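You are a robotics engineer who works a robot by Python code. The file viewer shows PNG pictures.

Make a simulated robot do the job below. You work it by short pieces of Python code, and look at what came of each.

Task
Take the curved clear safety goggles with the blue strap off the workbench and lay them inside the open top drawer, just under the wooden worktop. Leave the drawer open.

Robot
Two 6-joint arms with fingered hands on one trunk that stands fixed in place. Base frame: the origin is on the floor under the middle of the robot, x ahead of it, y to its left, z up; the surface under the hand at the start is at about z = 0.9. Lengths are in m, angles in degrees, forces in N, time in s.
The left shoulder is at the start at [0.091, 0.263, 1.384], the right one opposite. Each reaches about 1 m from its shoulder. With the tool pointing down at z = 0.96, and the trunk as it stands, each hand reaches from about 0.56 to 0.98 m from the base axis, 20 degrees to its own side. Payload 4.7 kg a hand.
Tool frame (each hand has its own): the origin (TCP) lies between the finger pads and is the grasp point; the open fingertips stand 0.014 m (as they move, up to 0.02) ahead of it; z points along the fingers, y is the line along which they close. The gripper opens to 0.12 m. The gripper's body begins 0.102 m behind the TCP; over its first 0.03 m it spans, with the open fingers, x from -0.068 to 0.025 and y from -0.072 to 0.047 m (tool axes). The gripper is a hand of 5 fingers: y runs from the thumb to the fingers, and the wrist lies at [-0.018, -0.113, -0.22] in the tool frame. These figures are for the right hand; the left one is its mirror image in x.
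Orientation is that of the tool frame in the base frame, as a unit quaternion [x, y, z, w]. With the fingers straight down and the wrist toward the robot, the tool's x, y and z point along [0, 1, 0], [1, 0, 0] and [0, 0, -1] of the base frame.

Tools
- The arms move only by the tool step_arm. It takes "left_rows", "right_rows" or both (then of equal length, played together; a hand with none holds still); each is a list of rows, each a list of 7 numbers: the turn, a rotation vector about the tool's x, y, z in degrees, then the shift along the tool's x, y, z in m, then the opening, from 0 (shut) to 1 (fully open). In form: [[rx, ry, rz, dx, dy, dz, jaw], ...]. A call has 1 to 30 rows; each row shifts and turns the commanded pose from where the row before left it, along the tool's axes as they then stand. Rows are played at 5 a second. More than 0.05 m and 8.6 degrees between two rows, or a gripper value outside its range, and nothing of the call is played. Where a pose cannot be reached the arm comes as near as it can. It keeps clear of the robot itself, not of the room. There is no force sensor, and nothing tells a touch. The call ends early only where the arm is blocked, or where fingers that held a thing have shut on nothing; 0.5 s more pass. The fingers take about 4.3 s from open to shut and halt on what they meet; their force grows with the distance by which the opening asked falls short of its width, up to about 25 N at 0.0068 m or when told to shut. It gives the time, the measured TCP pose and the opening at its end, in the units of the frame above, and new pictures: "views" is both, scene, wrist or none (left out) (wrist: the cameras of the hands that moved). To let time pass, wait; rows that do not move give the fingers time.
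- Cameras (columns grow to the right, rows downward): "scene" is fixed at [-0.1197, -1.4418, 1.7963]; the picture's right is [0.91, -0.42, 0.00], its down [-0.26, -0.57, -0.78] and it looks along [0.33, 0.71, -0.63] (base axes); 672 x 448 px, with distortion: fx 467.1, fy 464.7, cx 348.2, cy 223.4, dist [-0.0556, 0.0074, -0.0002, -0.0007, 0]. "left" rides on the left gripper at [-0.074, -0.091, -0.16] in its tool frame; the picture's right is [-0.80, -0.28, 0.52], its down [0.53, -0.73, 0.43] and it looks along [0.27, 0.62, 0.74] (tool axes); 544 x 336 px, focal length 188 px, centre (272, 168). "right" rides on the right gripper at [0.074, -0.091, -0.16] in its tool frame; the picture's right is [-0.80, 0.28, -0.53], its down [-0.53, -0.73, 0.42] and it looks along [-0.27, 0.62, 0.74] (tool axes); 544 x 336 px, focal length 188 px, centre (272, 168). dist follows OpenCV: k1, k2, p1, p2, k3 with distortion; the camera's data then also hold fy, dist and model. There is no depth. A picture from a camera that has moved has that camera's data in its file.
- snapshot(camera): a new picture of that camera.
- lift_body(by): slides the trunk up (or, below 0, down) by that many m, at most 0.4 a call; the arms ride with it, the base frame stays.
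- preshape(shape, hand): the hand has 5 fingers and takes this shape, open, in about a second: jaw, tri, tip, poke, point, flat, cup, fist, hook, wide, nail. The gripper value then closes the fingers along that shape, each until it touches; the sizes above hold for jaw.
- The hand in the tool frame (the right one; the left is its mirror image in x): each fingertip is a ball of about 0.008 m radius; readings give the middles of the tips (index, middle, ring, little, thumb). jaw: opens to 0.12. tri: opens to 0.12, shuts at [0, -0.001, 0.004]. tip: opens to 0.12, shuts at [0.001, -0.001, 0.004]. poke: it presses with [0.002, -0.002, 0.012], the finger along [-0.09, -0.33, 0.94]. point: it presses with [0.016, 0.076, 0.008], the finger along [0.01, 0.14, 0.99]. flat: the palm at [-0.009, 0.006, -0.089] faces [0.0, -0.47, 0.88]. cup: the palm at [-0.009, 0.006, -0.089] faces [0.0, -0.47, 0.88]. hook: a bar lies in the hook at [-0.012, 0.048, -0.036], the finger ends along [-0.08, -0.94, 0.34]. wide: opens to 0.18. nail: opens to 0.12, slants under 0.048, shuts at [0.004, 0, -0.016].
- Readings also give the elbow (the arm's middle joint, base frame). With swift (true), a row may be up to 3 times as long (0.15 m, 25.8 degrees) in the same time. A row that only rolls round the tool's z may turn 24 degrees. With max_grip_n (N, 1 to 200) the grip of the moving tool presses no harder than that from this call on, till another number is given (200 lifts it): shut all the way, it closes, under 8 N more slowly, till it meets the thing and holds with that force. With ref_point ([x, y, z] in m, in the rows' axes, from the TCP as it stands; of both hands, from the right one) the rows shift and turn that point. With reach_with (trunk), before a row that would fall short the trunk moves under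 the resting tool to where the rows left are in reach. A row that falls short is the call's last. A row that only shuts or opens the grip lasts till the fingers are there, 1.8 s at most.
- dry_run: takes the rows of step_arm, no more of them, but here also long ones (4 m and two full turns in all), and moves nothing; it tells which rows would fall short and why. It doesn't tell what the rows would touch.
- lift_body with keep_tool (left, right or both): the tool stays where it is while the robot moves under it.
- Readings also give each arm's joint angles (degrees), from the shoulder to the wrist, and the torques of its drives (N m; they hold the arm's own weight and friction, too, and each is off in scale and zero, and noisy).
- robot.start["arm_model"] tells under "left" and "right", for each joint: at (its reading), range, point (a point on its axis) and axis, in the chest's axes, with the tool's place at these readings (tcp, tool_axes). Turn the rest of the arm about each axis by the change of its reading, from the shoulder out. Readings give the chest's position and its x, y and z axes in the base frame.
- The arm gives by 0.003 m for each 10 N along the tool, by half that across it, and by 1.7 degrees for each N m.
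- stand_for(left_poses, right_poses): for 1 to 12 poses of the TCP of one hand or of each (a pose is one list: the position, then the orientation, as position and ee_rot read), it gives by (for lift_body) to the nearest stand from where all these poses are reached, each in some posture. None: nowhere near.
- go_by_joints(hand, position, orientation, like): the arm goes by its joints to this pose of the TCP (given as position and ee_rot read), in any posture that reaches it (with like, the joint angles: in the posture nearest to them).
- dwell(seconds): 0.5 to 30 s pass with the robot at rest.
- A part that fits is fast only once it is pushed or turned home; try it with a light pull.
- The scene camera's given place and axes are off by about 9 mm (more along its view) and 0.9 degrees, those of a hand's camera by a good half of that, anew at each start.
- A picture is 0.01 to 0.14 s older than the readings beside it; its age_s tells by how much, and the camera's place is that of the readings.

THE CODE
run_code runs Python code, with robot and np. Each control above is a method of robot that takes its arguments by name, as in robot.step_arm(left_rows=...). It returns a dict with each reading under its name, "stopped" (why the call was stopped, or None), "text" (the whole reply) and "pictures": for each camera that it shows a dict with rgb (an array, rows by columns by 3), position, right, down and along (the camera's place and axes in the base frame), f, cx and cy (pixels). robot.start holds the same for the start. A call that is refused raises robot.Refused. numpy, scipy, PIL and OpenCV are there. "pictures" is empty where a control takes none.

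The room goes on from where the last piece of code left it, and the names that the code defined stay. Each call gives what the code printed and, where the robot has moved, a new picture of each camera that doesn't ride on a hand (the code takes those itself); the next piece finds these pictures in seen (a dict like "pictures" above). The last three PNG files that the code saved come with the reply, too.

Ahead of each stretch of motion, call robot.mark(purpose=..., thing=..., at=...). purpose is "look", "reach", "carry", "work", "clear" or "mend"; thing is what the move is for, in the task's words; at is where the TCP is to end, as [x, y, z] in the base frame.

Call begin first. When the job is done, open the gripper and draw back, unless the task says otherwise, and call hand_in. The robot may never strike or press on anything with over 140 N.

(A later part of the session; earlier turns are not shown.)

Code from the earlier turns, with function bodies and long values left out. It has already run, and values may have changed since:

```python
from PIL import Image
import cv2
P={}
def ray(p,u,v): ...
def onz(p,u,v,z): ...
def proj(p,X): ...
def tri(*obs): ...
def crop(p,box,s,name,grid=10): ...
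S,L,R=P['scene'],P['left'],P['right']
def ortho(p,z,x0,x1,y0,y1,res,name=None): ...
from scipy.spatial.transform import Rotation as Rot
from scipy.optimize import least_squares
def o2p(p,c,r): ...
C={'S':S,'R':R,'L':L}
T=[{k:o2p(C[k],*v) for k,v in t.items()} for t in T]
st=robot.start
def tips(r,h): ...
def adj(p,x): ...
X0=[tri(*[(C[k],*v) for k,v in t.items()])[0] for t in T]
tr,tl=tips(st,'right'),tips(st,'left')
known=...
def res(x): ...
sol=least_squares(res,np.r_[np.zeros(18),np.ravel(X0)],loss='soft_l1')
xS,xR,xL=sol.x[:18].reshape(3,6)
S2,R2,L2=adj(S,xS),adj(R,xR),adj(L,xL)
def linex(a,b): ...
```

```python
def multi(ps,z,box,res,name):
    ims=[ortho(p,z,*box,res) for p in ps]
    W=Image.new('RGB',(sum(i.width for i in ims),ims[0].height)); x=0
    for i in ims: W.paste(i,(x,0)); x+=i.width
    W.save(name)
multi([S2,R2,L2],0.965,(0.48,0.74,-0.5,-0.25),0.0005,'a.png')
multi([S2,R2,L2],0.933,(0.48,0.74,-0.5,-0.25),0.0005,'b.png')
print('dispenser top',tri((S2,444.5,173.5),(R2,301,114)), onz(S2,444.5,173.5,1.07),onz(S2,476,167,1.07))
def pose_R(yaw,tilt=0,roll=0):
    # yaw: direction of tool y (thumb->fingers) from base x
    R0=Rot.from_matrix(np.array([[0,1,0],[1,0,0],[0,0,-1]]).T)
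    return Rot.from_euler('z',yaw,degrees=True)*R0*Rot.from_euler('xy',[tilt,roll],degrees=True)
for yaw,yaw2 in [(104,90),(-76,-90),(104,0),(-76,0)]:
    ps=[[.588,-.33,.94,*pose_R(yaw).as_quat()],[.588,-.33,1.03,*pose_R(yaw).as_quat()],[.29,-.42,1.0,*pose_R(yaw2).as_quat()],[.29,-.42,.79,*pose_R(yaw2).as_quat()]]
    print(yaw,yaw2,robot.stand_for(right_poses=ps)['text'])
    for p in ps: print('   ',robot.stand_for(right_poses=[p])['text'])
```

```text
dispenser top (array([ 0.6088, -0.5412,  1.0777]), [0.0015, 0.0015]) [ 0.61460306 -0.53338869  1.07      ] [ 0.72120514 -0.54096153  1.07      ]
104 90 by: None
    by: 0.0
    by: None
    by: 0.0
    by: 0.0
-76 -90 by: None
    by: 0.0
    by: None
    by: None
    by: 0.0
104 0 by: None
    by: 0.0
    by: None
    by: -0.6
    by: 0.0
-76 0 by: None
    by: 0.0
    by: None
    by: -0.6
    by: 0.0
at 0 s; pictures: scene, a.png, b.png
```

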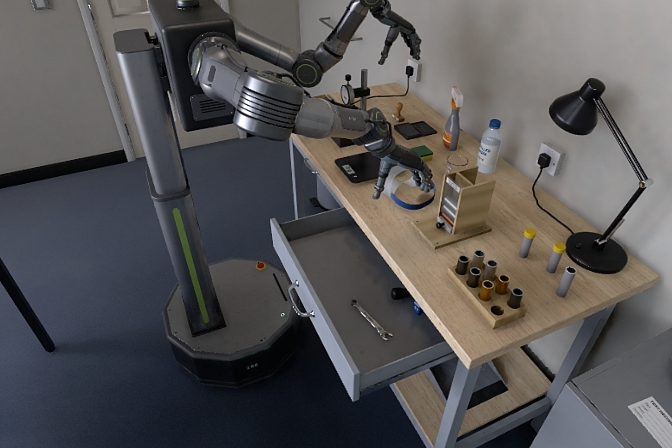

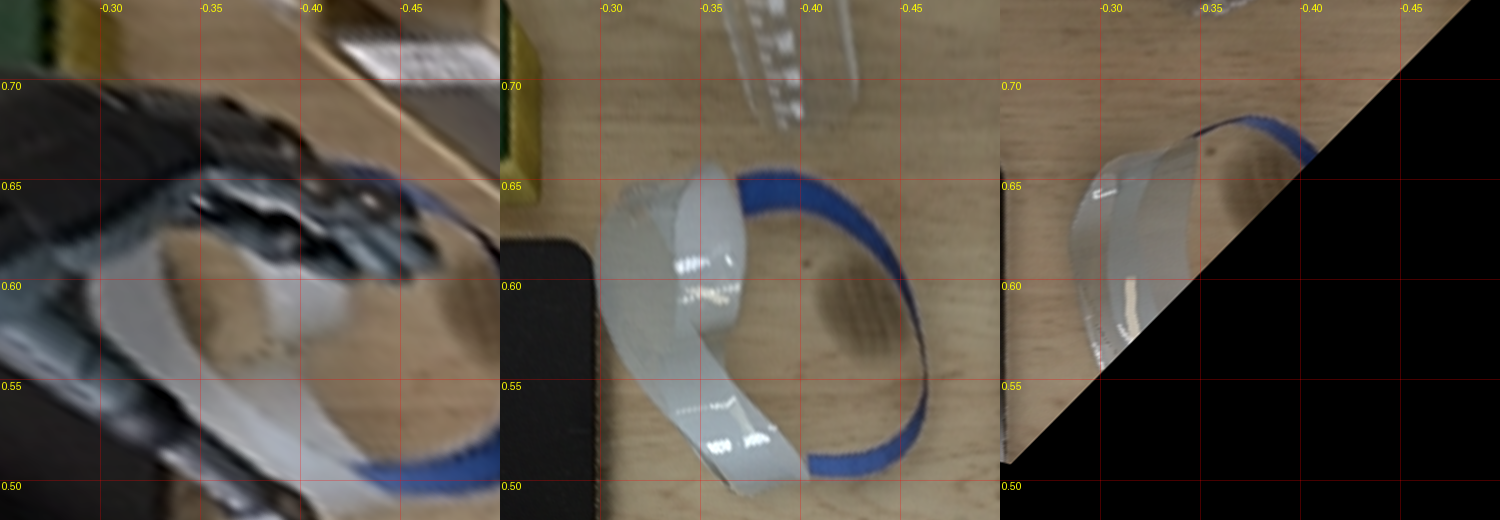

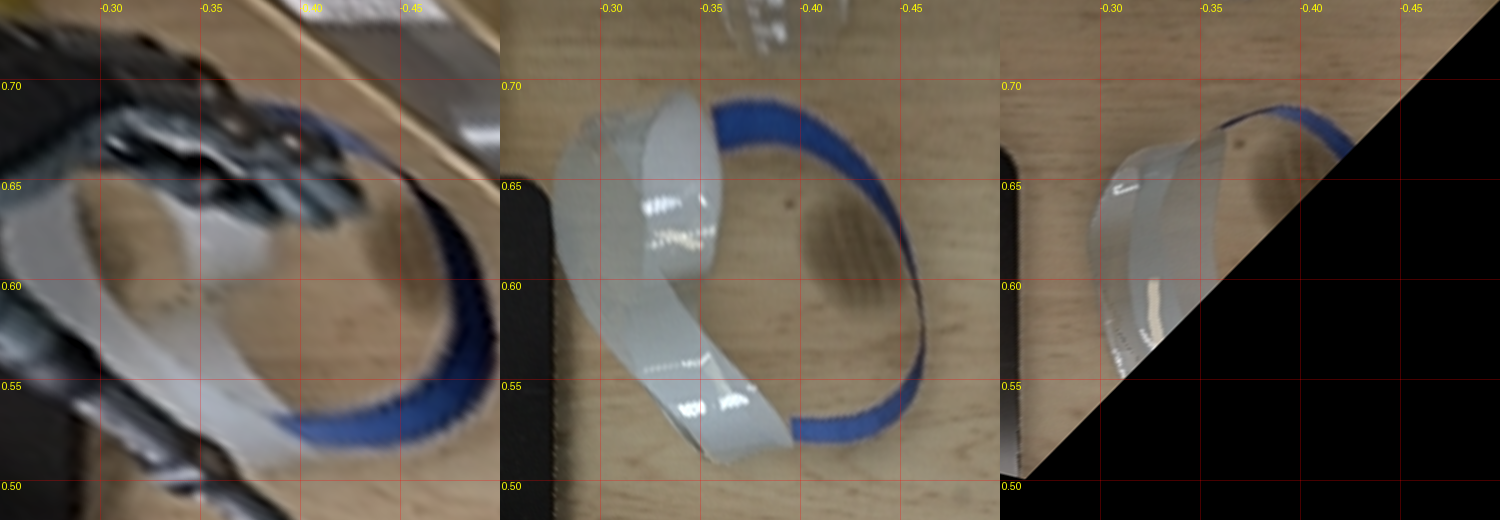

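```python
AM=st['arm_model']['right']
cp=np.array(st['chest position']); cA=np.array(st['chest axes']).T
act=[0,1,3,4,5,6]
lo=np.array(AM['range'])[act,0]; hi=np.array(AM['range'])[act,1]
def fk(q6,dz=0,full=False):
    Rm=np.eye(3); t=np.zeros(3); pts=[]
    for q,i in zip(q6,act):
        a=np.array(AM['axis'][i]); a/=np.linalg.norm(a); p=np.array(AM['point'][i])
        pts.append(Rm@p+t)
        th=np.radians(q-AM['at'][i]); K=np.array([[0,-a[2],a[1]],[a[2],0,-a[0]],[-a[1],a[0],0]])
        Ri=np.eye(3)+np.sin(th)*K+(1-np.cos(th))*K@K
        t=t+Rm@(p-Ri@p); Rm=Rm@Ri
    c=cp+[0,0,dz]
    pos=c+cA@(Rm@np.array(AM['tcp'])+t); Ro=cA@Rm@np.array(AM['tool_axes']).T
    if full: return pos,Ro,[c+cA@p for p in pts]
    return pos,Ro
q0=np.array(st['right_joint angles'])[act]
print(fk(q0,full=True))
def ik(pos,Rr,qi,dz=0,bound=False):
    Rt=Rr.as_matrix()
    def f(q):
        p,Ro=fk(q,dz); return np.r_[(p-pos)*5,Rot.from_matrix(Ro@Rt.T).as_rotvec()]
    s=least_squares(f,qi,method='lm') if not bound else least_squares(f,np.clip(qi,lo+.1,hi-.1),bounds=(lo,hi))
    return s.x,np.linalg.norm(s.fun)
from scipy.spatial.transform import Slerp
def track(wps,q,dz=0,n=6,show=True):
    worst=1e9
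    for (p0,r0),(p1,r1) in zip(wps[:-1],wps[1:]):
        sl=Slerp([0,1],Rot.concatenate([r0,r1])); m=1e9; E=0
        for s in np.linspace(0,1,n+1)[1:]:
            q,e=ik(np.array(p0)*(1-s)+np.array(p1)*s,sl(s),q,dz); m=min(m,np.minimum(q-lo,hi-q).min()); E=max(E,e)
        if show: print('  ',np.round(p1,3),q.round(0),'margin %.0f err %.3f'%(m,E),'elbow',fk(q,dz,True)[2][2].round(2),'wrist',fk(q,dz,True)[2][4].round(2))
        worst=min(worst,m)
    return q,worst
p0=np.array(st['right_position']); r0=Rot.from_quat(st['right_ee_rot'])
for yaw,yaw2 in [(104,90),(-76,-90)]:
  for tilt,roll in [(0,0),(0,20),(0,-20)]:
    print(yaw,yaw2,tilt,roll,pose_R(yaw,tilt,roll).apply([0,0,1]).round(2))
    Rg=pose_R(yaw,tilt,roll); Rp=pose_R(yaw2,tilt,roll)
    track([(p0,r0),([.588,-.33,1.03],Rg),([.588,-.33,.95],Rg),([.588,-.33,1.0],Rg),([.29,-.42,1.0],Rp),([.29,-.42,.8],Rp)],q0)
```

```text
(array([ 0.44664142, -0.54554282,  1.0754763 ]), array([[-4.49387543e-04,  1.00001824e+00,  3.07252403e-03],
       [ 1.00001591e+00,  4.13497635e-04, -9.09272014e-04],
       [-9.10374338e-04,  3.07239901e-03, -1.00003413e+00]]), [array([ 0.06972905, -0.19162949,  1.3700921 ]), array([ 0.06002498, -0.26653555,  1.37228578]), array([ 0.07003216, -0.68814643,  1.4466857 ]), array([ 0.16488288, -0.66725198,  1.39658206]), array([ 0.33255174, -0.5632697 ,  1.29542363]), array([ 0.36573262, -0.56327866,  1.25163207])])
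104 90 0 0 [ 0.  0. -1.]
   [ 0.588 -0.33   1.03 ] [  35.   33.   88.   78. -117.  -72.] margin -2 err 0.000 elbow [ 0.34 -0.47  1.1 ] wrist [ 0.63 -0.44  1.25]
   [ 0.588 -0.33   0.95 ] [  31.   29.   83.   70. -113.  -82.] margin -1 err 0.000 elbow [ 0.32 -0.45  1.07] wrist [ 0.63 -0.44  1.17]
   [ 0.588 -0.33   1.   ] [  33.   31.   87.   75. -115.  -76.] margin -0 err 0.000 elbow [ 0.33 -0.46  1.09] wrist [ 0.63 -0.44  1.22]
   [ 0.29 -0.42  1.  ] [-19.  76. 129. 102. -66. -67.] margin 2 err 0.000 elbow [ 0.02 -0.68  1.27] wrist [ 0.31 -0.53  1.22]
   [ 0.29 -0.42  0.8 ] [-17.  42. 108.  78. -84. -86.] margin 17 err 0.000 elbow [-0.02 -0.55  1.06] wrist [ 0.31 -0.53  1.02]
104 90 0 20 [-0.33 -0.08 -0.94]
   [ 0.588 -0.33   1.03 ] [  43.   28.   71.   73. -130.  -68.] margin -15 err 0.000 elbow [ 0.39 -0.42  1.13] wrist [ 0.7  -0.42  1.23]
   [ 0.588 -0.33   0.95 ] [  40.   25.   63.   63. -125.  -79.] margin -14 err 0.000 elbow [ 0.38 -0.41  1.1 ] wrist [ 0.7  -0.42  1.15]
   [ 0.588 -0.33   1.   ] [  42.   27.   68.   69. -128.  -72.] margin -13 err 0.000 elbow [ 0.39 -0.42  1.12] wrist [ 0.7  -0.42  1.2 ]
   [ 0.29 -0.42  1.  ] [ -5.  61. 119. 104. -97. -52.] margin -13 err 0.000 elbow [ 0.08 -0.64  1.16] wrist [ 0.38 -0.53  1.2 ]
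   [ 0.29 -0.42  0.8 ] [  -6.   37.   97.   76. -104.  -76.] margin 11 err 0.000 elbow [ 0.06 -0.53  1.03] wrist [ 0.38 -0.53  1.  ]
104 90 0 -20 [ 0.33  0.08 -0.94]
   [ 0.588 -0.33   1.03 ] [ 25.  38. 102.  81. -99. -80.] margin 16 err 0.000 elbow [ 0.28 -0.52  1.09] wrist [ 0.56 -0.45  1.24]
   [ 0.588 -0.33   0.95 ] [ 21.  33.  96.  74. -96. -90.] margin 17 err 0.000 elbow [ 0.25 -0.49  1.05] wrist [ 0.56 -0.45  1.16]
   [ 0.588 -0.33   1.   ] [ 23.  36. 100.  78. -98. -84.] margin 17 err 0.000 elbow [ 0.27 -0.51  1.07] wrist [ 0.56 -0.45  1.21]
   [ 0.29 -0.42  1.  ] [-40.  89. 135. 101. -29. -85.] margin 9 err 0.000 elbow [-0.   -0.69  1.38] wrist [ 0.23 -0.53  1.21]
   [ 0.29 -0.42  0.8 ] [ -27.   44.  113.   80.  -62. -102.] margin 11 err 0.000 elbow [-0.09 -0.55  1.09] wrist [ 0.23 -0.53  1.01]
-76 -90 0 0 [ 0.  0. -1.]
   [ 0.588 -0.33   1.03 ] [  30.    4.  112.  -41. -128.   53.] margin -13 err 0.000 elbow [ 0.32 -0.27  1.02] wrist [ 0.54 -0.22  1.25]
   [ 0.588 -0.33   0.95 ] [  24.    1.  107.  -39. -117.   60.] margin -11 err 0.000 elbow [ 0.27 -0.26  0.99] wrist [ 0.54 -0.22  1.17]
   [ 0.588 -0.33   1.   ] [  28.    3.  111.  -40. -124.   56.] margin -9 err 0.000 elbow [ 0.3  -0.27  1.01] wrist [ 0.54 -0.22  1.22]
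   [ 0.29 -0.42  1.  ] [  -1.   15.  153.  -41. -145.   54.] margin -30 err 0.000 elbow [ 0.09 -0.38  0.96] wrist [ 0.27 -0.31  1.22]
   [ 0.29 -0.42  0.8 ] [ -20.    3.  126.  -34. -101.   77.] margin -21 err 0.000 elbow [-0.05 -0.28  0.96] wrist [ 0.27 -0.31  1.02]
-76 -90 0 20 [ 0.33  0.08 -0.94]
   [ 0.588 -0.33   1.03 ] [  21.    3.  124.  -33. -116.   66.] margin -2 err 0.000 elbow [ 0.26 -0.28  0.98] wrist [ 0.47 -0.24  1.23]
   [ 0.588 -0.33   0.95 ] [  14.    0.  118.  -33. -102.   71.] margin 2 err 0.000 elbow [ 0.2  -0.26  0.96] wrist [ 0.47 -0.24  1.15]
   [ 0.588 -0.33   1.   ] [  18.    2.  122.  -33. -111.   68.] margin 4 err 0.000 elbow [ 0.24 -0.27  0.97] wrist [ 0.47 -0.24  1.2 ]
   [ 0.29 -0.42  1.  ] [ -16.   12.  160.  -30. -122.   76.] margin -16 err 0.000 elbow [-0.02 -0.35  0.96] wrist [ 0.2  -0.31  1.2 ]
   [ 0.29 -0.42  0.8 ] [-31.   1. 128. -32. -76.  91.] margin -11 err 0.000 elbow [-0.13 -0.26  0.99] wrist [ 0.2  -0.31  1.  ]
-76 -90 0 -20 [-0.33 -0.08 -0.94]
   [ 0.588 -0.33   1.03 ] [  37.    4.   97.  -49. -135.   41.] margin -20 err 0.000 elbow [ 0.36 -0.26  1.05] wrist [ 0.62 -0.21  1.24]
   [ 0.588 -0.33   0.95 ] [  32.    2.   91.  -45. -126.   51.] margin -18 err 0.000 elbow [ 0.33 -0.26  1.02] wrist [ 0.62 -0.21  1.16]
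   [ 0.588 -0.33   1.   ] [  35.    3.   95.  -48. -132.   45.] margin -17 err 0.000 elbow [ 0.35 -0.26  1.04] wrist [ 0.62 -0.21  1.21]
   [ 0.29 -0.42  1.  ] [   6.   14.  142.  -59. -153.   28.] margin -38 err 0.000 elbow [ 0.15 -0.37  0.96] wrist [ 0.35 -0.31  1.21]
   [ 0.29 -0.42  0.8 ] [ -10.    4.  117.  -39. -119.   65.] margin -32 err 0.000 elbow [ 0.03 -0.3   0.95] wrist [ 0.35 -0.31  1.01]
at 0 s; pictures: none, as the robot has not moved
```

```python
def rows_from(p,r,poses):
    rows=[]; p=np.array(p,float)
    for p1,r1,j in poses:
        rows.append([*(r.inv()*r1).as_rotvec(degrees=True),*r.inv().apply(np.array(p1)-p),float(j)])
        p,r=np.array(p1,float),r1
    return [[float(v) for v in w] for w in rows]
def ease(n):
    t=np.linspace(0,1,n+1)[1:]; return t*t*(3-2*t)
def bez(cps,s):
    c=[np.array(x,float) for x in cps]
    while len(c)>1: c=[a*(1-s)+b*s for a,b in zip(c[:-1],c[1:])]
    return c[0]
def path(cps,r0,r1,j0,j1,n):
    sl=Slerp([0,1],Rot.concatenate([r0,r1]))
    return [(bez(cps,s),sl(min(s,1)),j0+(j1-j0)*s) for s in ease(n)]
def cur(r): return np.array(r['right_position']),Rot.from_quat(r['right_ee_rot'])
Rg=pose_R(104,0,-12); G=np.array([.587,-.326,.956]); H=G-Rg.apply([0,0,.07])
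track([(p0,r0),(H,Rg),(G,Rg),(G+[0,0,.05],Rg),([.29,-.38,1.0],pose_R(90,0,-12)),([.29,-.38,.8],pose_R(90,0,-12))],q0)
rows=rows_from(p0,r0,path([p0,[.49,-.42,1.08],H-Rg.apply([0,0,.045]),H],r0,Rg,1,.65,20))
print(np.abs(np.array(rows)).max(0))
d=robot.dry_run(right_rows=rows); print(d['text'])
```

```text
[ 0.573 -0.33   1.024] [  27.   37.  100.   80. -106.  -76.] margin 9 err 0.000 elbow [ 0.29 -0.5   1.09] wrist [ 0.57 -0.45  1.24]
   [ 0.587 -0.326  0.956] [  25.   31.   92.   73. -104.  -85.] margin 9 err 0.000 elbow [ 0.28 -0.47  1.06] wrist [ 0.59 -0.44  1.18]
   [ 0.587 -0.326  1.006] [  28.   34.   96.   77. -106.  -79.] margin 9 err 0.000 elbow [ 0.3  -0.49  1.08] wrist [ 0.59 -0.44  1.23]
   [ 0.29 -0.38  1.  ] [-25.  75. 139.  90. -54. -64.] margin 5 err 0.000 elbow [-0.01 -0.68  1.27] wrist [ 0.26 -0.49  1.22]
   [ 0.29 -0.38  0.8 ] [-23.  38. 115.  72. -74. -91.] margin 8 err 0.000 elbow [-0.06 -0.52  1.05] wrist [ 0.26 -0.49  1.02]
[8.22314934e-01 6.46729292e-01 7.74150070e+00 1.69158799e-02
 2.07458418e-02 6.67648305e-03 9.97462500e-01]
every row is in reach
right fingertips at the last pose, as now bent (base frame): [[0.547, -0.264, 1.022], [0.567, -0.259, 1.025], [0.584, -0.254, 1.034], [0.597, -0.253, 1.06], [0.587, -0.395, 1.024]]
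at 0 s; pictures: scene
```

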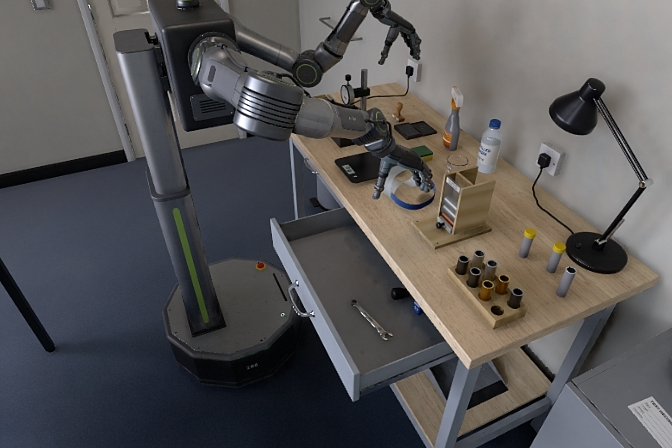

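```python
robot.mark(purpose='reach',thing='safety goggles',at=[float(v) for v in G])
r=robot.step_arm(right_rows=rows,views='wrist'); print(r['text'])
Rh=adj(r['pictures']['right'],xR); rh=r
def save2(p,name,s=2):
    im=Image.fromarray(p['rgb']); im.resize((im.width*s,im.height*s),Image.LANCZOS).save(name)
save2(Rh,'a.png')
multi([Rh,R2,L2],0.968,(0.48,0.74,-0.5,-0.25),0.0005,'b.png')
```

```text
clock: 5.1
left_position: [0.7037, -0.0809, 1.2488]
left_ee_rot: [0.707, 0.707, 0.0, -0.002]
left_grip_width: 0.1198
left_shape: jaw
left_fingertips: [[-0.0073, 0.0673, 0.0035], [0.0128, 0.0675, 0.0054], [0.0332, 0.0694, 0.0002], [0.0509, 0.0674, -0.0227], [-0.0001, -0.0689, 0.0035]]
left_joint angles: [67.4, -18.8, 0.0, 86.5, -19.9, -114.8, 19.4]
left_joint torques: [23.96, 2.29, -0.28, 4.93, -0.68, 1.59, -0.01]
left_elbow: [0.423, 0.0548, 1.2097]
right_position: [0.5697, -0.3291, 1.0285]
right_ee_rot: [-0.12, 0.987, 0.015, 0.103]
right_grip_width: 0.0778
right_shape: jaw
right_fingertips: [[0.0073, 0.0487, 0.0046], [-0.0129, 0.0479, 0.0046], [-0.032, 0.0491, 0.0001], [-0.0501, 0.0497, -0.0148], [-0.0001, -0.0485, 0.003]]
right_joint angles: [26.4, 37.2, 0.0, 102.1, 81.5, -105.5, -73.8]
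right_joint torques: [19.55, 10.14, 0.34, 5.75, 0.96, 0.93, 0.13]
right_elbow: [0.2875, -0.509, 1.0869]
right joints allow a turn about the tool's z of: [160.0, -10.0]
trunk travel left (down, up): [-0.847, 0.093]
chest position: [0.0066, -0.0025, 1.3701]
chest axes: [[1.0, 0.0, -0.0044], [0.0, 1.0, 0.0022], [0.0044, -0.0022, 1.0]]
at 5 s; pictures: scene, a.png, b.png
```

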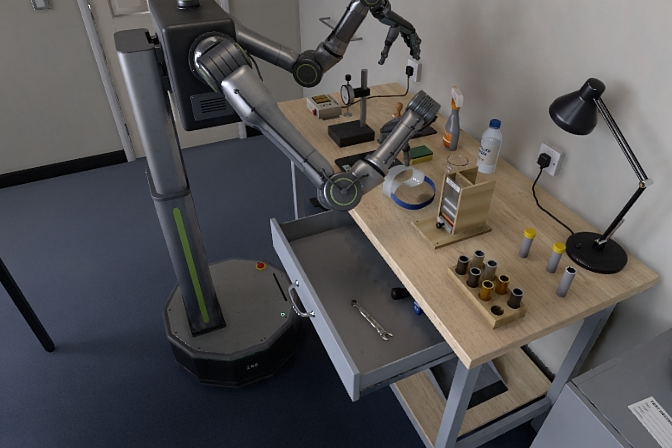

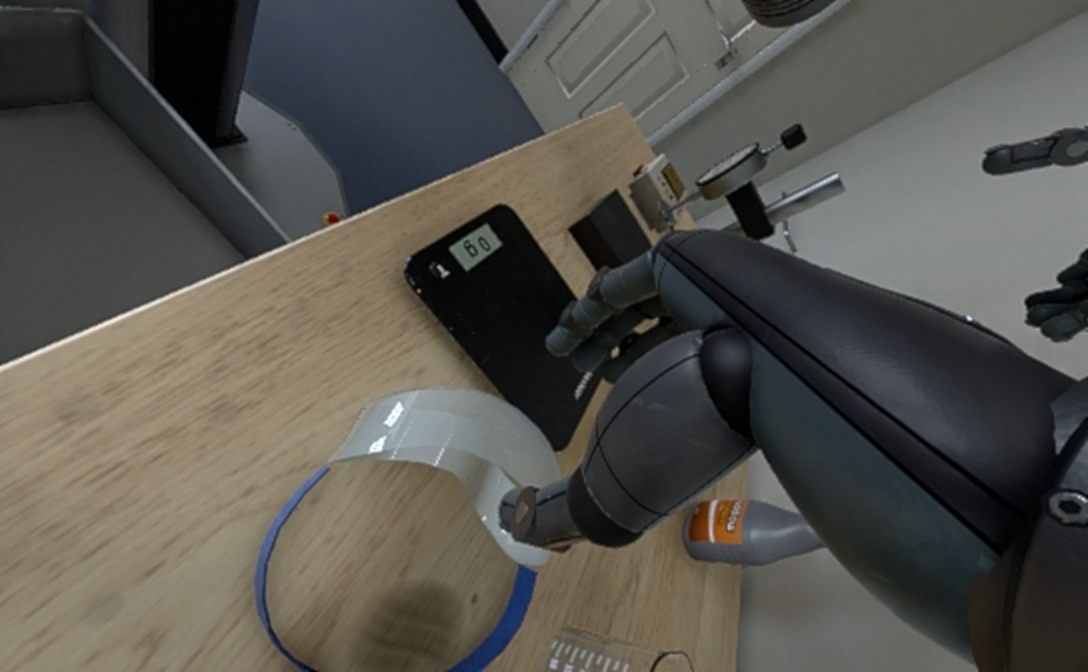

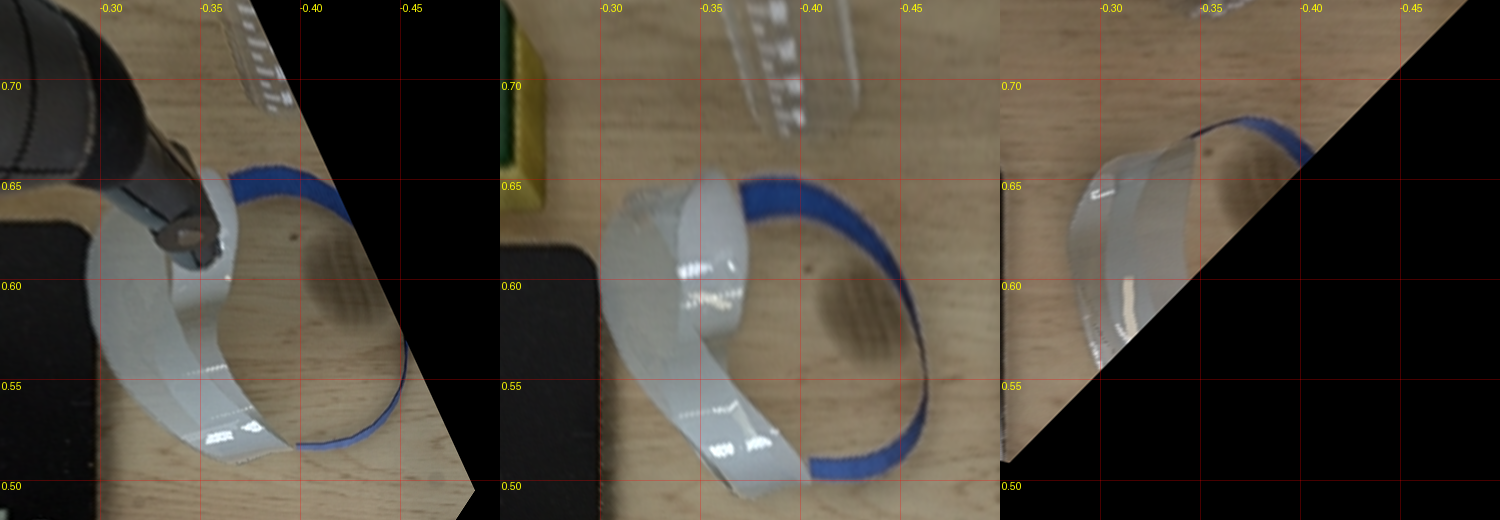

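```python
S3=adj(seen['scene'],xS)
crop(S3,(365,140,455,220),10,'a.png')
crop(Rh,(0,0,160,190),5,'b.png')
crop(Rh,(120,180,300,336),6,'c.png')
print(Rh['position'])
print('corner floor',onz(Rh,46.5,49.5,.745),onz(Rh,46.5,49.5,.755))
print('corner top',tri((Rh,42,7),(S2,280,223.5)))
print('wall foot',linex((S2,310,235),(Rh,100,104.5)))
print('T',onz(Rh,220,135,.92))
```

```text
[ 0.48713911 -0.4424598   1.16953275]
corner floor [ 0.17646561 -0.26540748  0.745     ] [ 0.18378362 -0.269578    0.755     ]
corner top (array([ 0.1848, -0.2693,  0.8345]), [0.0043, 0.0043])
wall foot (array([ 0.292, -0.261,  0.737]), array([ 0.286, -0.261,  0.737]))
T [ 0.47202911 -0.2301076   0.92      ]
at 5 s; pictures: a.png, b.png, c.png
```

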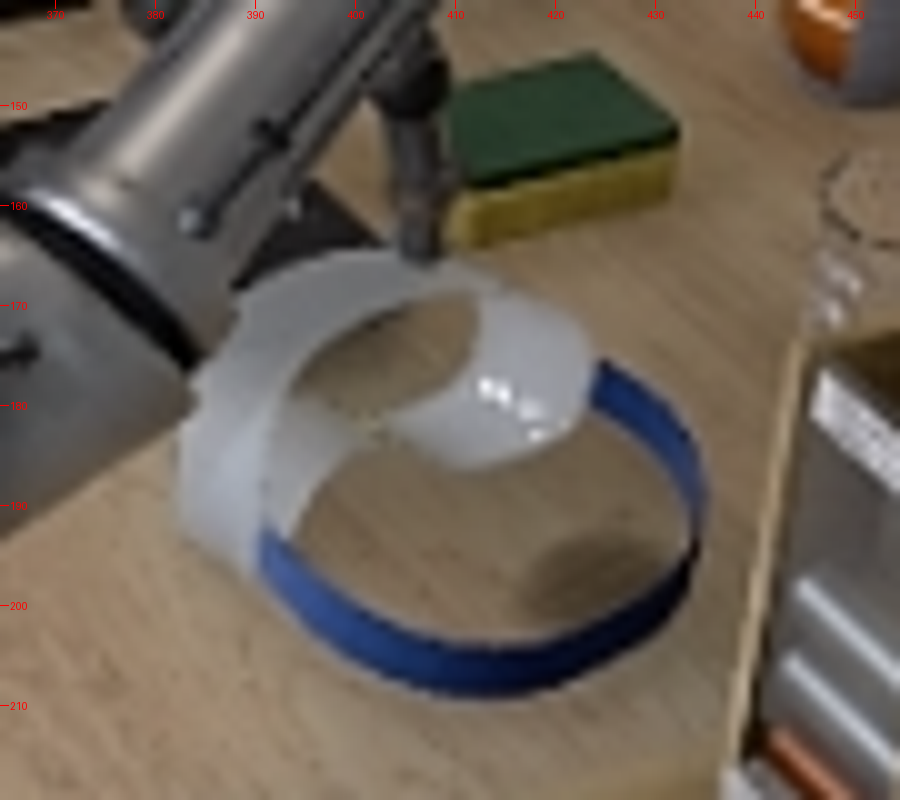

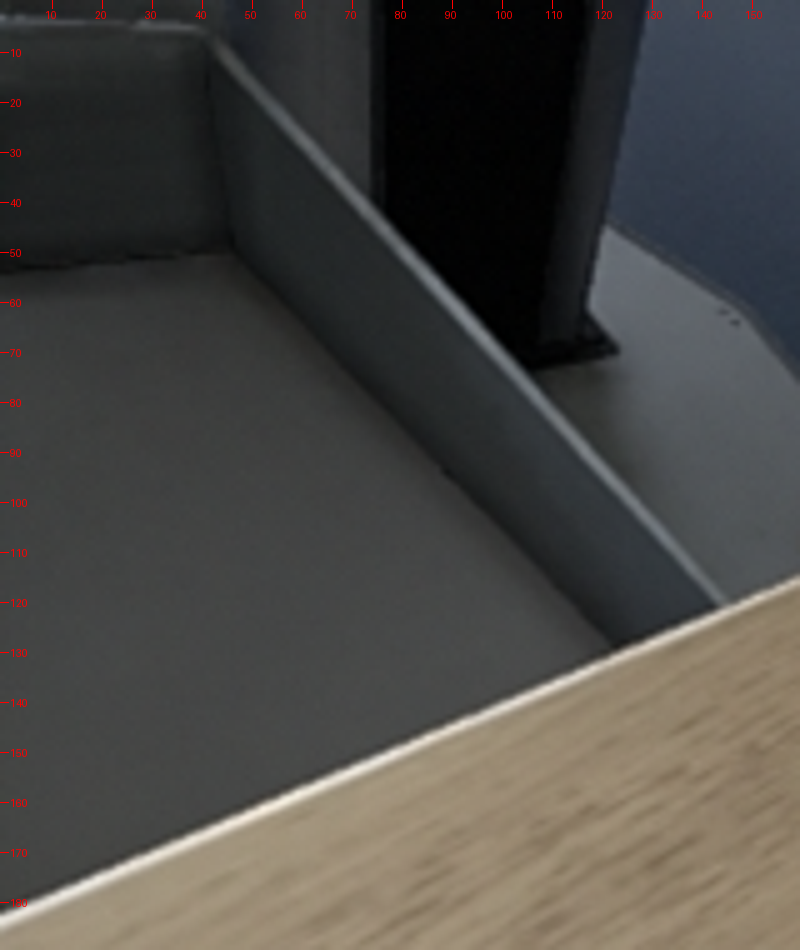

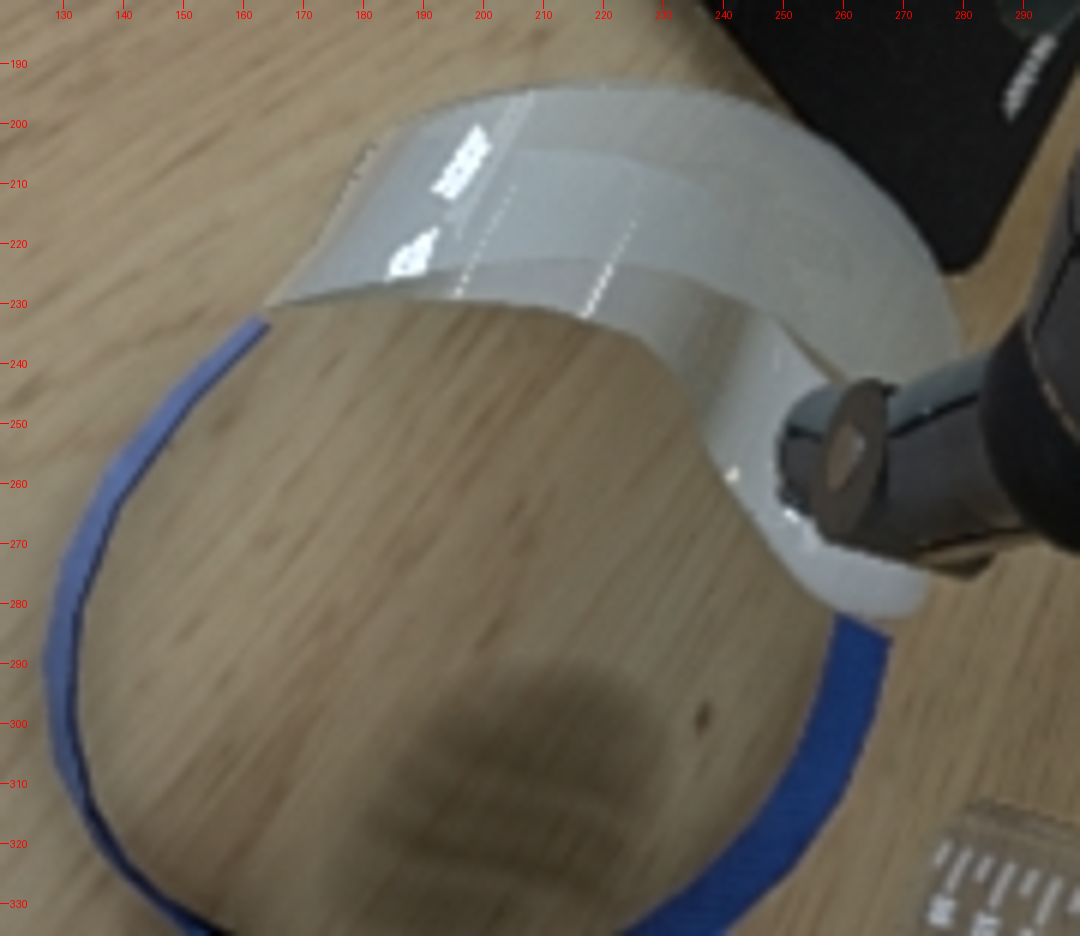

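```python
p,rr=cur(r); G=np.array([.585,-.321,.954])
rows=rows_from(p,rr,path([p,G],rr,Rg,.65,.58,7))
r=robot.step_arm(right_rows=rows,views='wrist')
def show(r):
    print('stopped',r['stopped']); print('\n'.join(l for l in r['text'].split('\n') if not l.startswith('left')))
show(r); Rd=adj(r['pictures']['right'],xR); save2(Rd,'a.png')
S4=adj(robot.snapshot(camera='scene')['pictures']['scene'],xS); crop(S4,(365,140,455,220),10,'b.png')
L4=adj(robot.snapshot(camera='left')['pictures']['left'],xL); crop(L4,(404,160,544,336),5,'c.png')
```

```text
stopped None
clock: 6.9
right_position: [0.5854, -0.3214, 0.953]
right_ee_rot: [-0.12, 0.987, 0.013, 0.106]
right_grip_width: 0.0707
right_shape: jaw
right_fingertips: [[0.007, 0.0445, 0.0046], [-0.0128, 0.0439, 0.0055], [-0.032, 0.0442, -0.0003], [-0.0505, 0.0465, -0.0147], [0.0005, -0.045, 0.0028]]
right_joint angles: [24.0, 31.0, 0.0, 94.5, 72.4, -103.4, -84.1]
right_joint torques: [20.78, 7.66, 0.24, 6.28, 0.85, 0.71, 0.07]
right_elbow: [0.2761, -0.4707, 1.0543]
right joints allow a turn about the tool's z of: [190.0, -10.0]
trunk travel left (down, up): [-0.847, 0.093]
chest position: [0.0066, -0.0023, 1.3701]
chest axes: [[1.0, 0.0, -0.0045], [0.0, 1.0, 0.0021], [0.0045, -0.0021, 1.0]]
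at 7 s; pictures: scene, a.png, b.png, c.png
```

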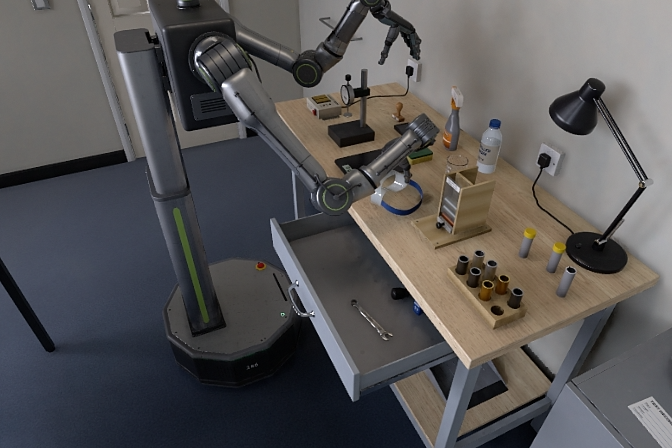

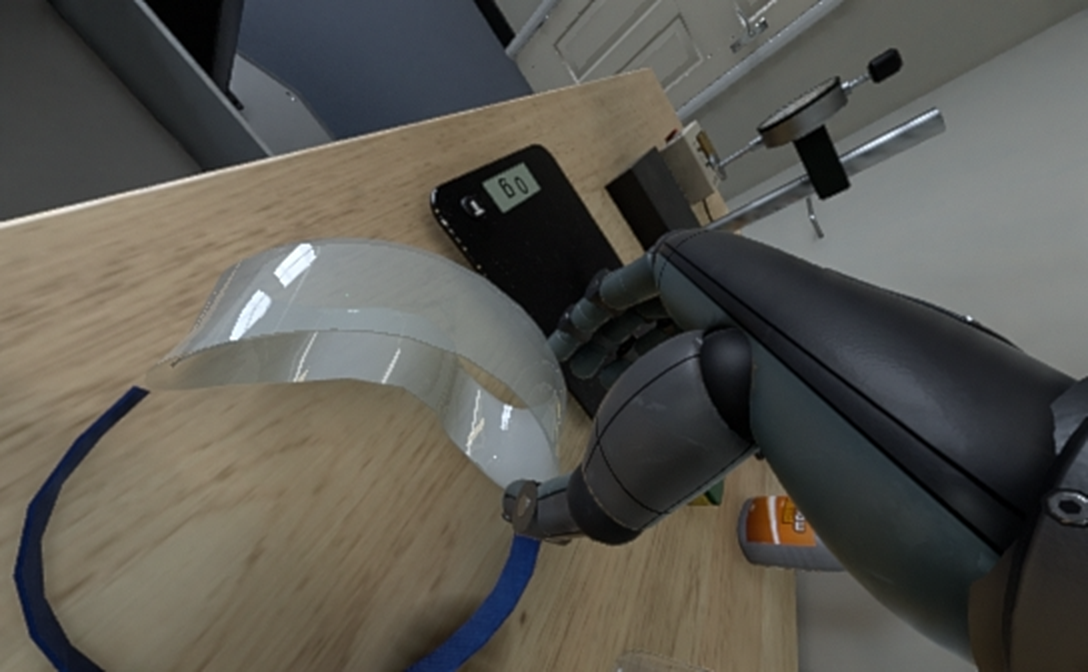

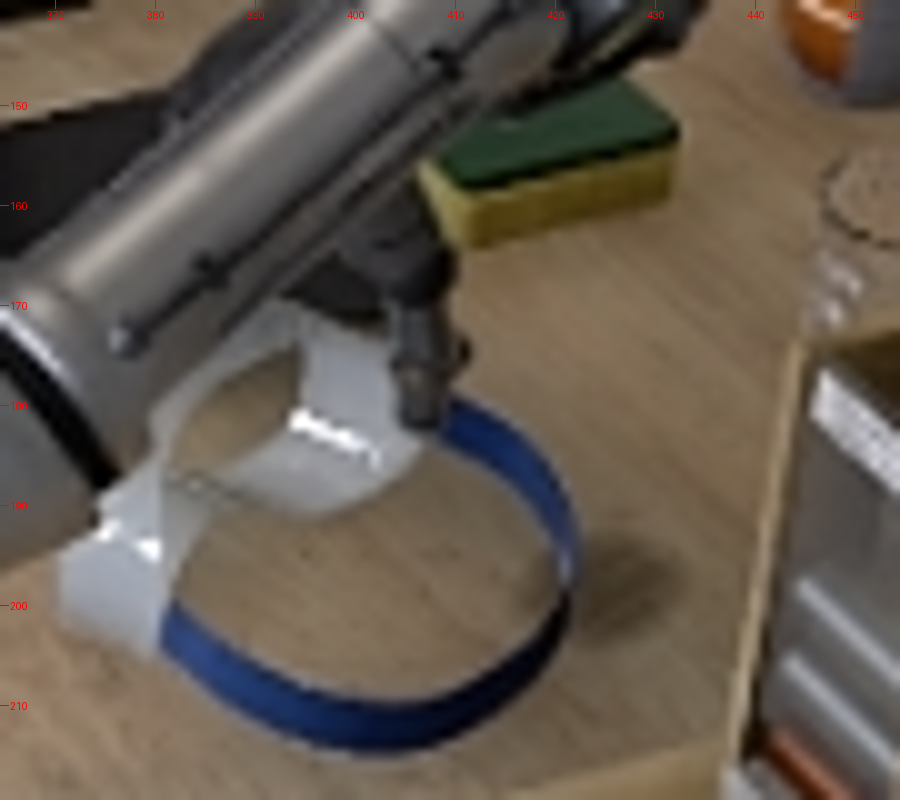

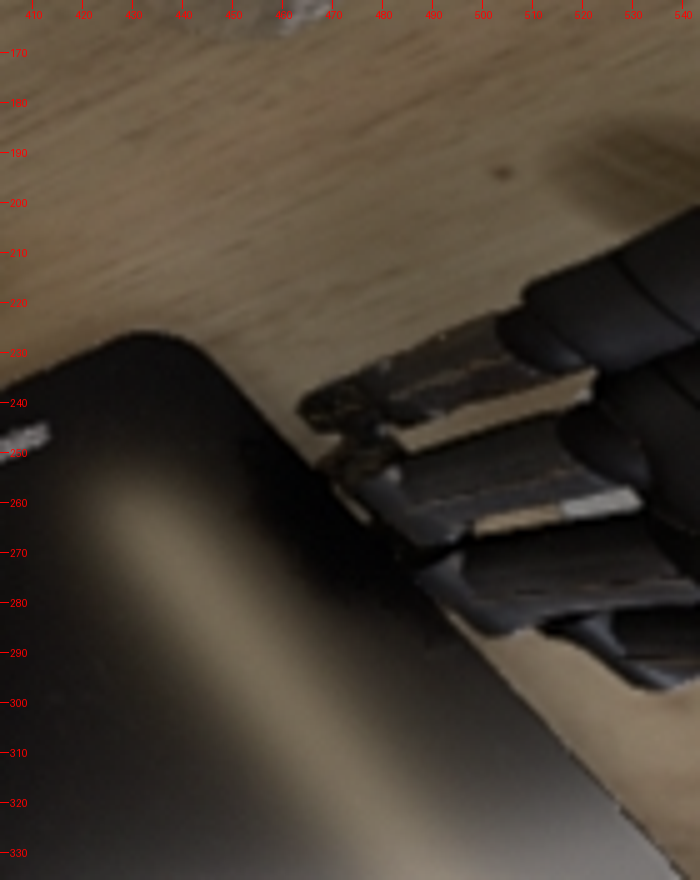

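```python
print('near strap end',tri((S4,381.3,202.3),(Rd,70.5,194.5)))
print('far strap end',tri((S4,409,181.8),(Rd,263,268)))
print(tips(r,'right').round(3))
multi([Rd,S4,Rh],0.968,(0.44,0.72,-0.5,-0.25),0.0005,'a.png')
multi([Rd,S4,Rh],0.933,(0.44,0.72,-0.5,-0.25),0.0005,'b.png')
R5=adj(robot.snapshot(camera='right')['pictures']['right'],xR)
crop(R5,(0,100,340,336),4,'c.png',20)
```

```text
near strap end (array([ 0.4751, -0.4188,  0.932 ]), [0.0027, 0.0027])
far strap end (array([ 0.6113, -0.3674,  0.9425]), [0.0033, 0.0033])
[[ 0.569 -0.28   0.947]
 [ 0.588 -0.276  0.95 ]
 [ 0.605 -0.271  0.96 ]
 [ 0.619 -0.265  0.978]
 [ 0.596 -0.365  0.95 ]]
at 7 s; pictures: a.png, b.png, c.png
```

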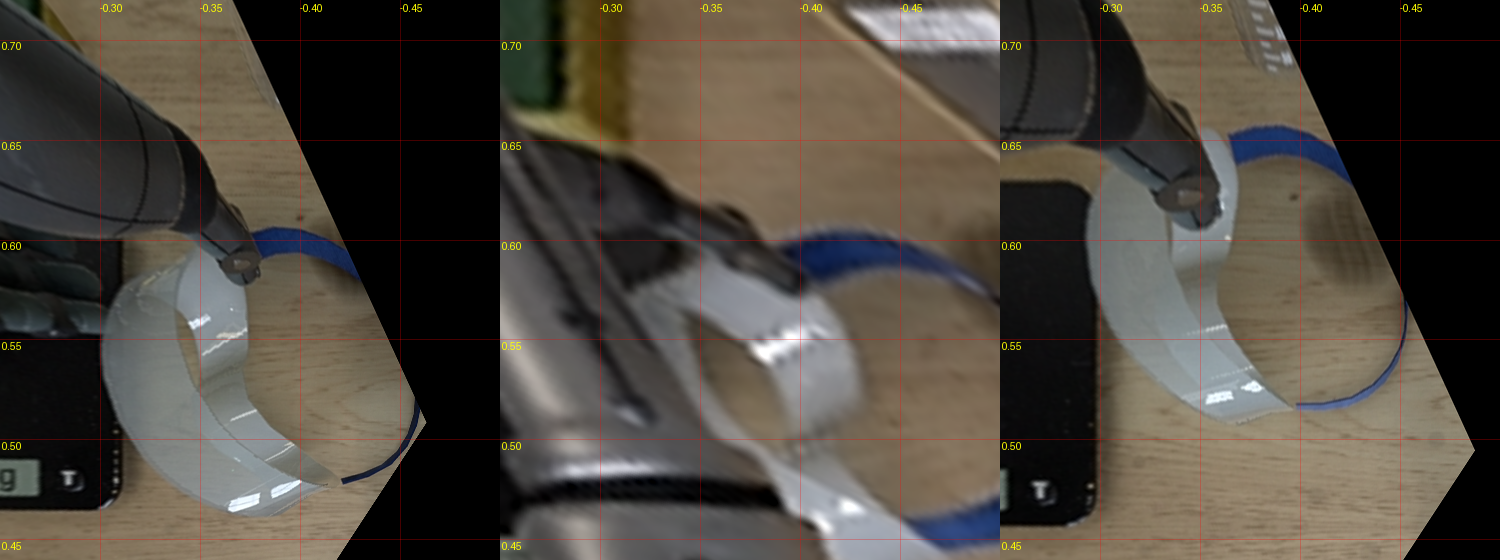

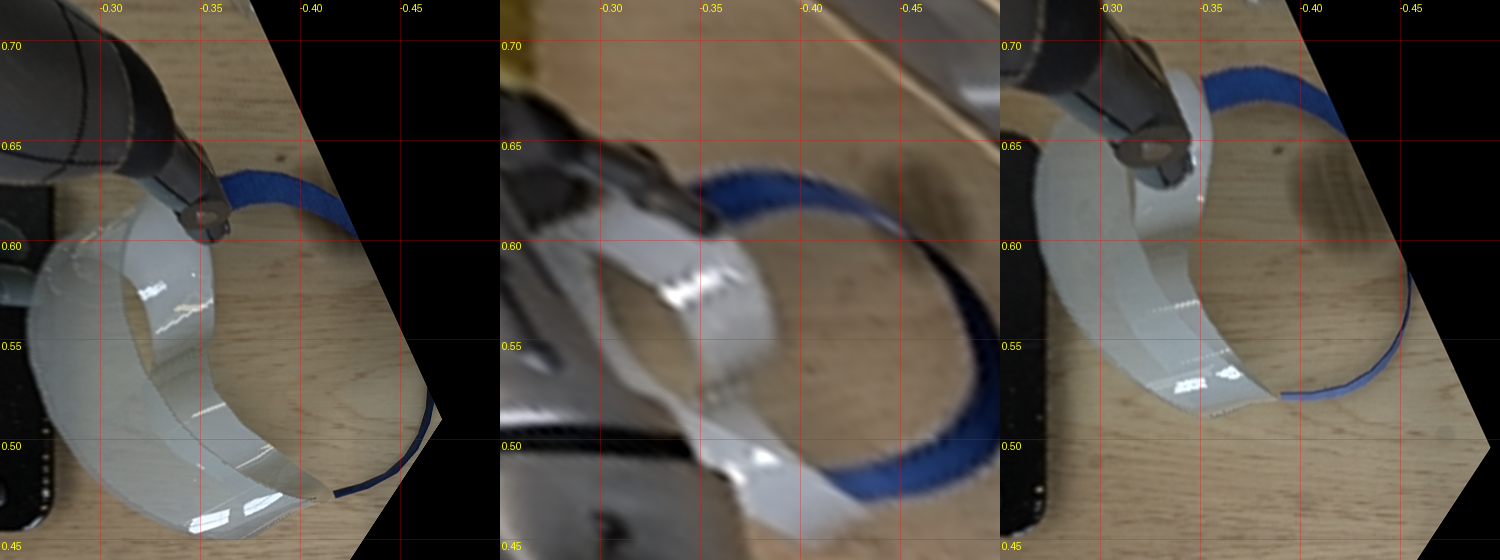

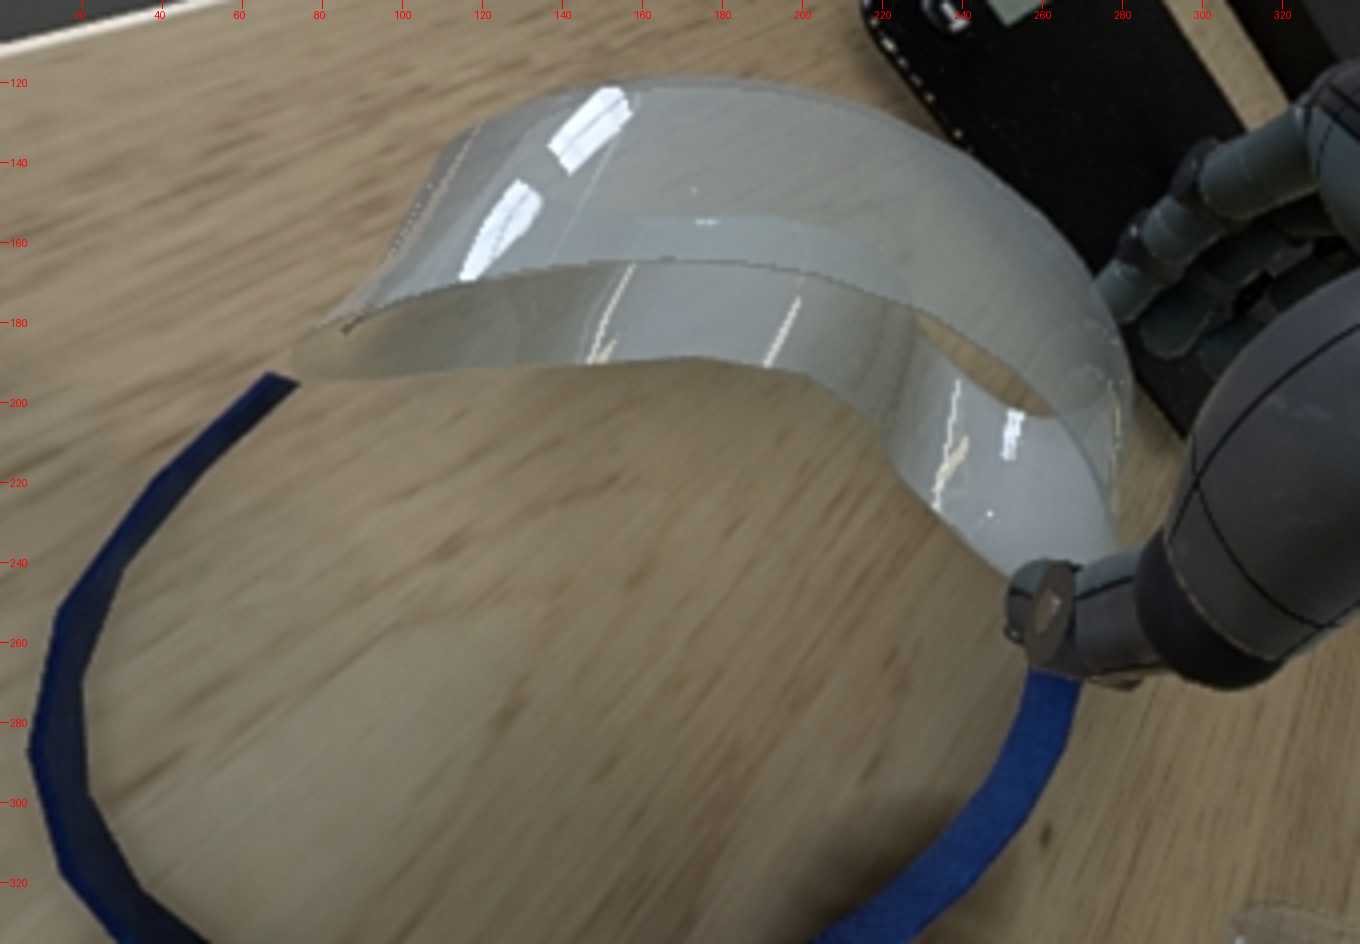

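```python
from scipy.spatial import cKDTree
def blue(p,box):
    a=p['rgb'].astype(int); m=(a[...,2]-a[...,0]>18)&(a[...,2]-a[...,1]>12)
    v,u=np.nonzero(m); k=(u>box[0])&(u<box[2])&(v>box[1])&(v<box[3]); return np.stack([u[k],v[k]],1)
A=np.array([onz(S3,u,v,.925)[:2] for u,v in blue(S3,(375,170,440,218))]); B=np.array([onz(S4,u,v,.925)[:2] for u,v in blue(S4,(375,170,440,218))])
c0=np.array([.585,-.322]); tA=cKDTree(A)
def back(x,Q):
    c,s=np.cos(x[2]),np.sin(x[2]); return (Q-c0-x[:2])@np.array([[c,-s],[s,c]])+c0
best=[]
for a in np.radians(np.arange(-6,16,2)):
    s=least_squares(lambda x:tA.query(back(np.r_[x,a],B))[0],[-.05,-.01],diff_step=.03); print(round(np.degrees(a)),s.x.round(4),round(s.cost*1e6))
for nm,pp,pts in [('Rh outer',Rh,[(190,198),(205,194),(225,193),(245,197),(262,207),(274,222)]),('Rh inner',Rh,[(180,228),(200,223.5),(220,223),(237,227),(249,232),(258,242)]),
  ('R5 outer',R5,[(120,130),(145,121),(175,118.5),(205,122),(235,134),(260,153),(275,175)]),('R5 inner',R5,[(115,170),(140,166),(170,164.5),(200,167),(228,176),(250,189),(264,203)])]:
    print(nm,[tuple(onz(pp,u,v,.973)[:2].round(3).tolist()) for u,v in pts])
```

```text
-6 [-0.0464 -0.0043] 2088
-4 [-0.0482 -0.0037] 1455
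-2 [-0.0511 -0.0056] 985
0 [-0.0527 -0.0101] 758
2 [-0.056  -0.0107] 666
4 [-0.0568 -0.01  ] 435
6 [-0.0586 -0.0097] 637
8 [-0.0614 -0.0113] 658
10 [-0.0635 -0.0135] 707
12 [-0.0652 -0.0178] 765
14 [-0.0669 -0.0215] 857
Rh outer [(0.509, -0.36), (0.517, -0.345), (0.533, -0.326), (0.556, -0.308), (0.584, -0.298), (0.612, -0.299)]
Rh inner [(0.524, -0.387), (0.535, -0.371), (0.552, -0.355), (0.571, -0.344), (0.588, -0.337), (0.606, -0.337)]
R5 outer [(0.464, -0.386), (0.464, -0.371), (0.47, -0.354), (0.482, -0.335), (0.503, -0.317), (0.531, -0.307), (0.556, -0.309)]
R5 inner [(0.481, -0.402), (0.485, -0.392), (0.494, -0.378), (0.506, -0.364), (0.525, -0.351), (0.545, -0.343), (0.563, -0.341)]
at 7 s; pictures: none, as the robot has not moved
```

```python
p,rr=cur(r); G2=np.array([.526,-.330,.954]); Rg2=pose_R(109,0,-12)
rows=rows_from(p,rr,path([p,[.555,-.320,.954],G2],rr,Rg2,.58,.58,7))
print(robot.dry_run(right_rows=rows)['text'])
robot.mark(purpose='mend',thing='safety goggles',at=[float(v) for v in G2])
r=robot.step_arm(right_rows=rows,views='wrist'); show(r)
R6=adj(r['pictures']['right'],xR); save2(R6,'a.png'); r6=r
S6=adj(robot.snapshot(camera='scene')['pictures']['scene'],xS); crop(S6,(355,140,445,220),10,'b.png')
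multi([R6,R5],0.973,(0.44,0.68,-0.5,-0.25),0.0005,'c.png'); print(tips(r,'right').round(3))
```

```text
every row is in reach
right fingertips at the last pose, as now bent (base frame): [[0.506, -0.29, 0.947], [0.525, -0.284, 0.952], [0.541, -0.278, 0.96], [0.554, -0.27, 0.979], [0.542, -0.372, 0.951]]
stopped None
clock: 8.7
right_position: [0.5247, -0.3303, 0.9559]
right_ee_rot: [-0.167, 0.98, 0.014, 0.104]
right_grip_width: 0.0707
right_shape: jaw
right_fingertips: [[0.007, 0.0445, 0.0046], [-0.0128, 0.0439, 0.0055], [-0.032, 0.0442, -0.0003], [-0.0505, 0.0465, -0.0147], [0.0005, -0.045, 0.0028]]
right_joint angles: [18.3, 34.1, 0.0, 103.3, 77.3, -105.6, -84.1]
right_joint torques: [16.64, 8.57, 0.61, 6.16, 0.99, 0.62, 0.1]
right_elbow: [0.2359, -0.4969, 1.0469]
right joints allow a turn about the tool's z of: [190.0, -10.0]
trunk travel left (down, up): [-0.847, 0.093]
chest position: [0.0062, -0.0024, 1.3701]
chest axes: [[1.0, 0.0, -0.0042], [0.0, 1.0, 0.0022], [0.0042, -0.0022, 1.0]]
[[ 0.504 -0.29   0.95 ]
 [ 0.523 -0.284  0.953]
 [ 0.54  -0.278  0.963]
 [ 0.553 -0.271  0.98 ]
 [ 0.54  -0.373  0.953]]
at 9 s; pictures: scene, a.png, b.png, c.png
```

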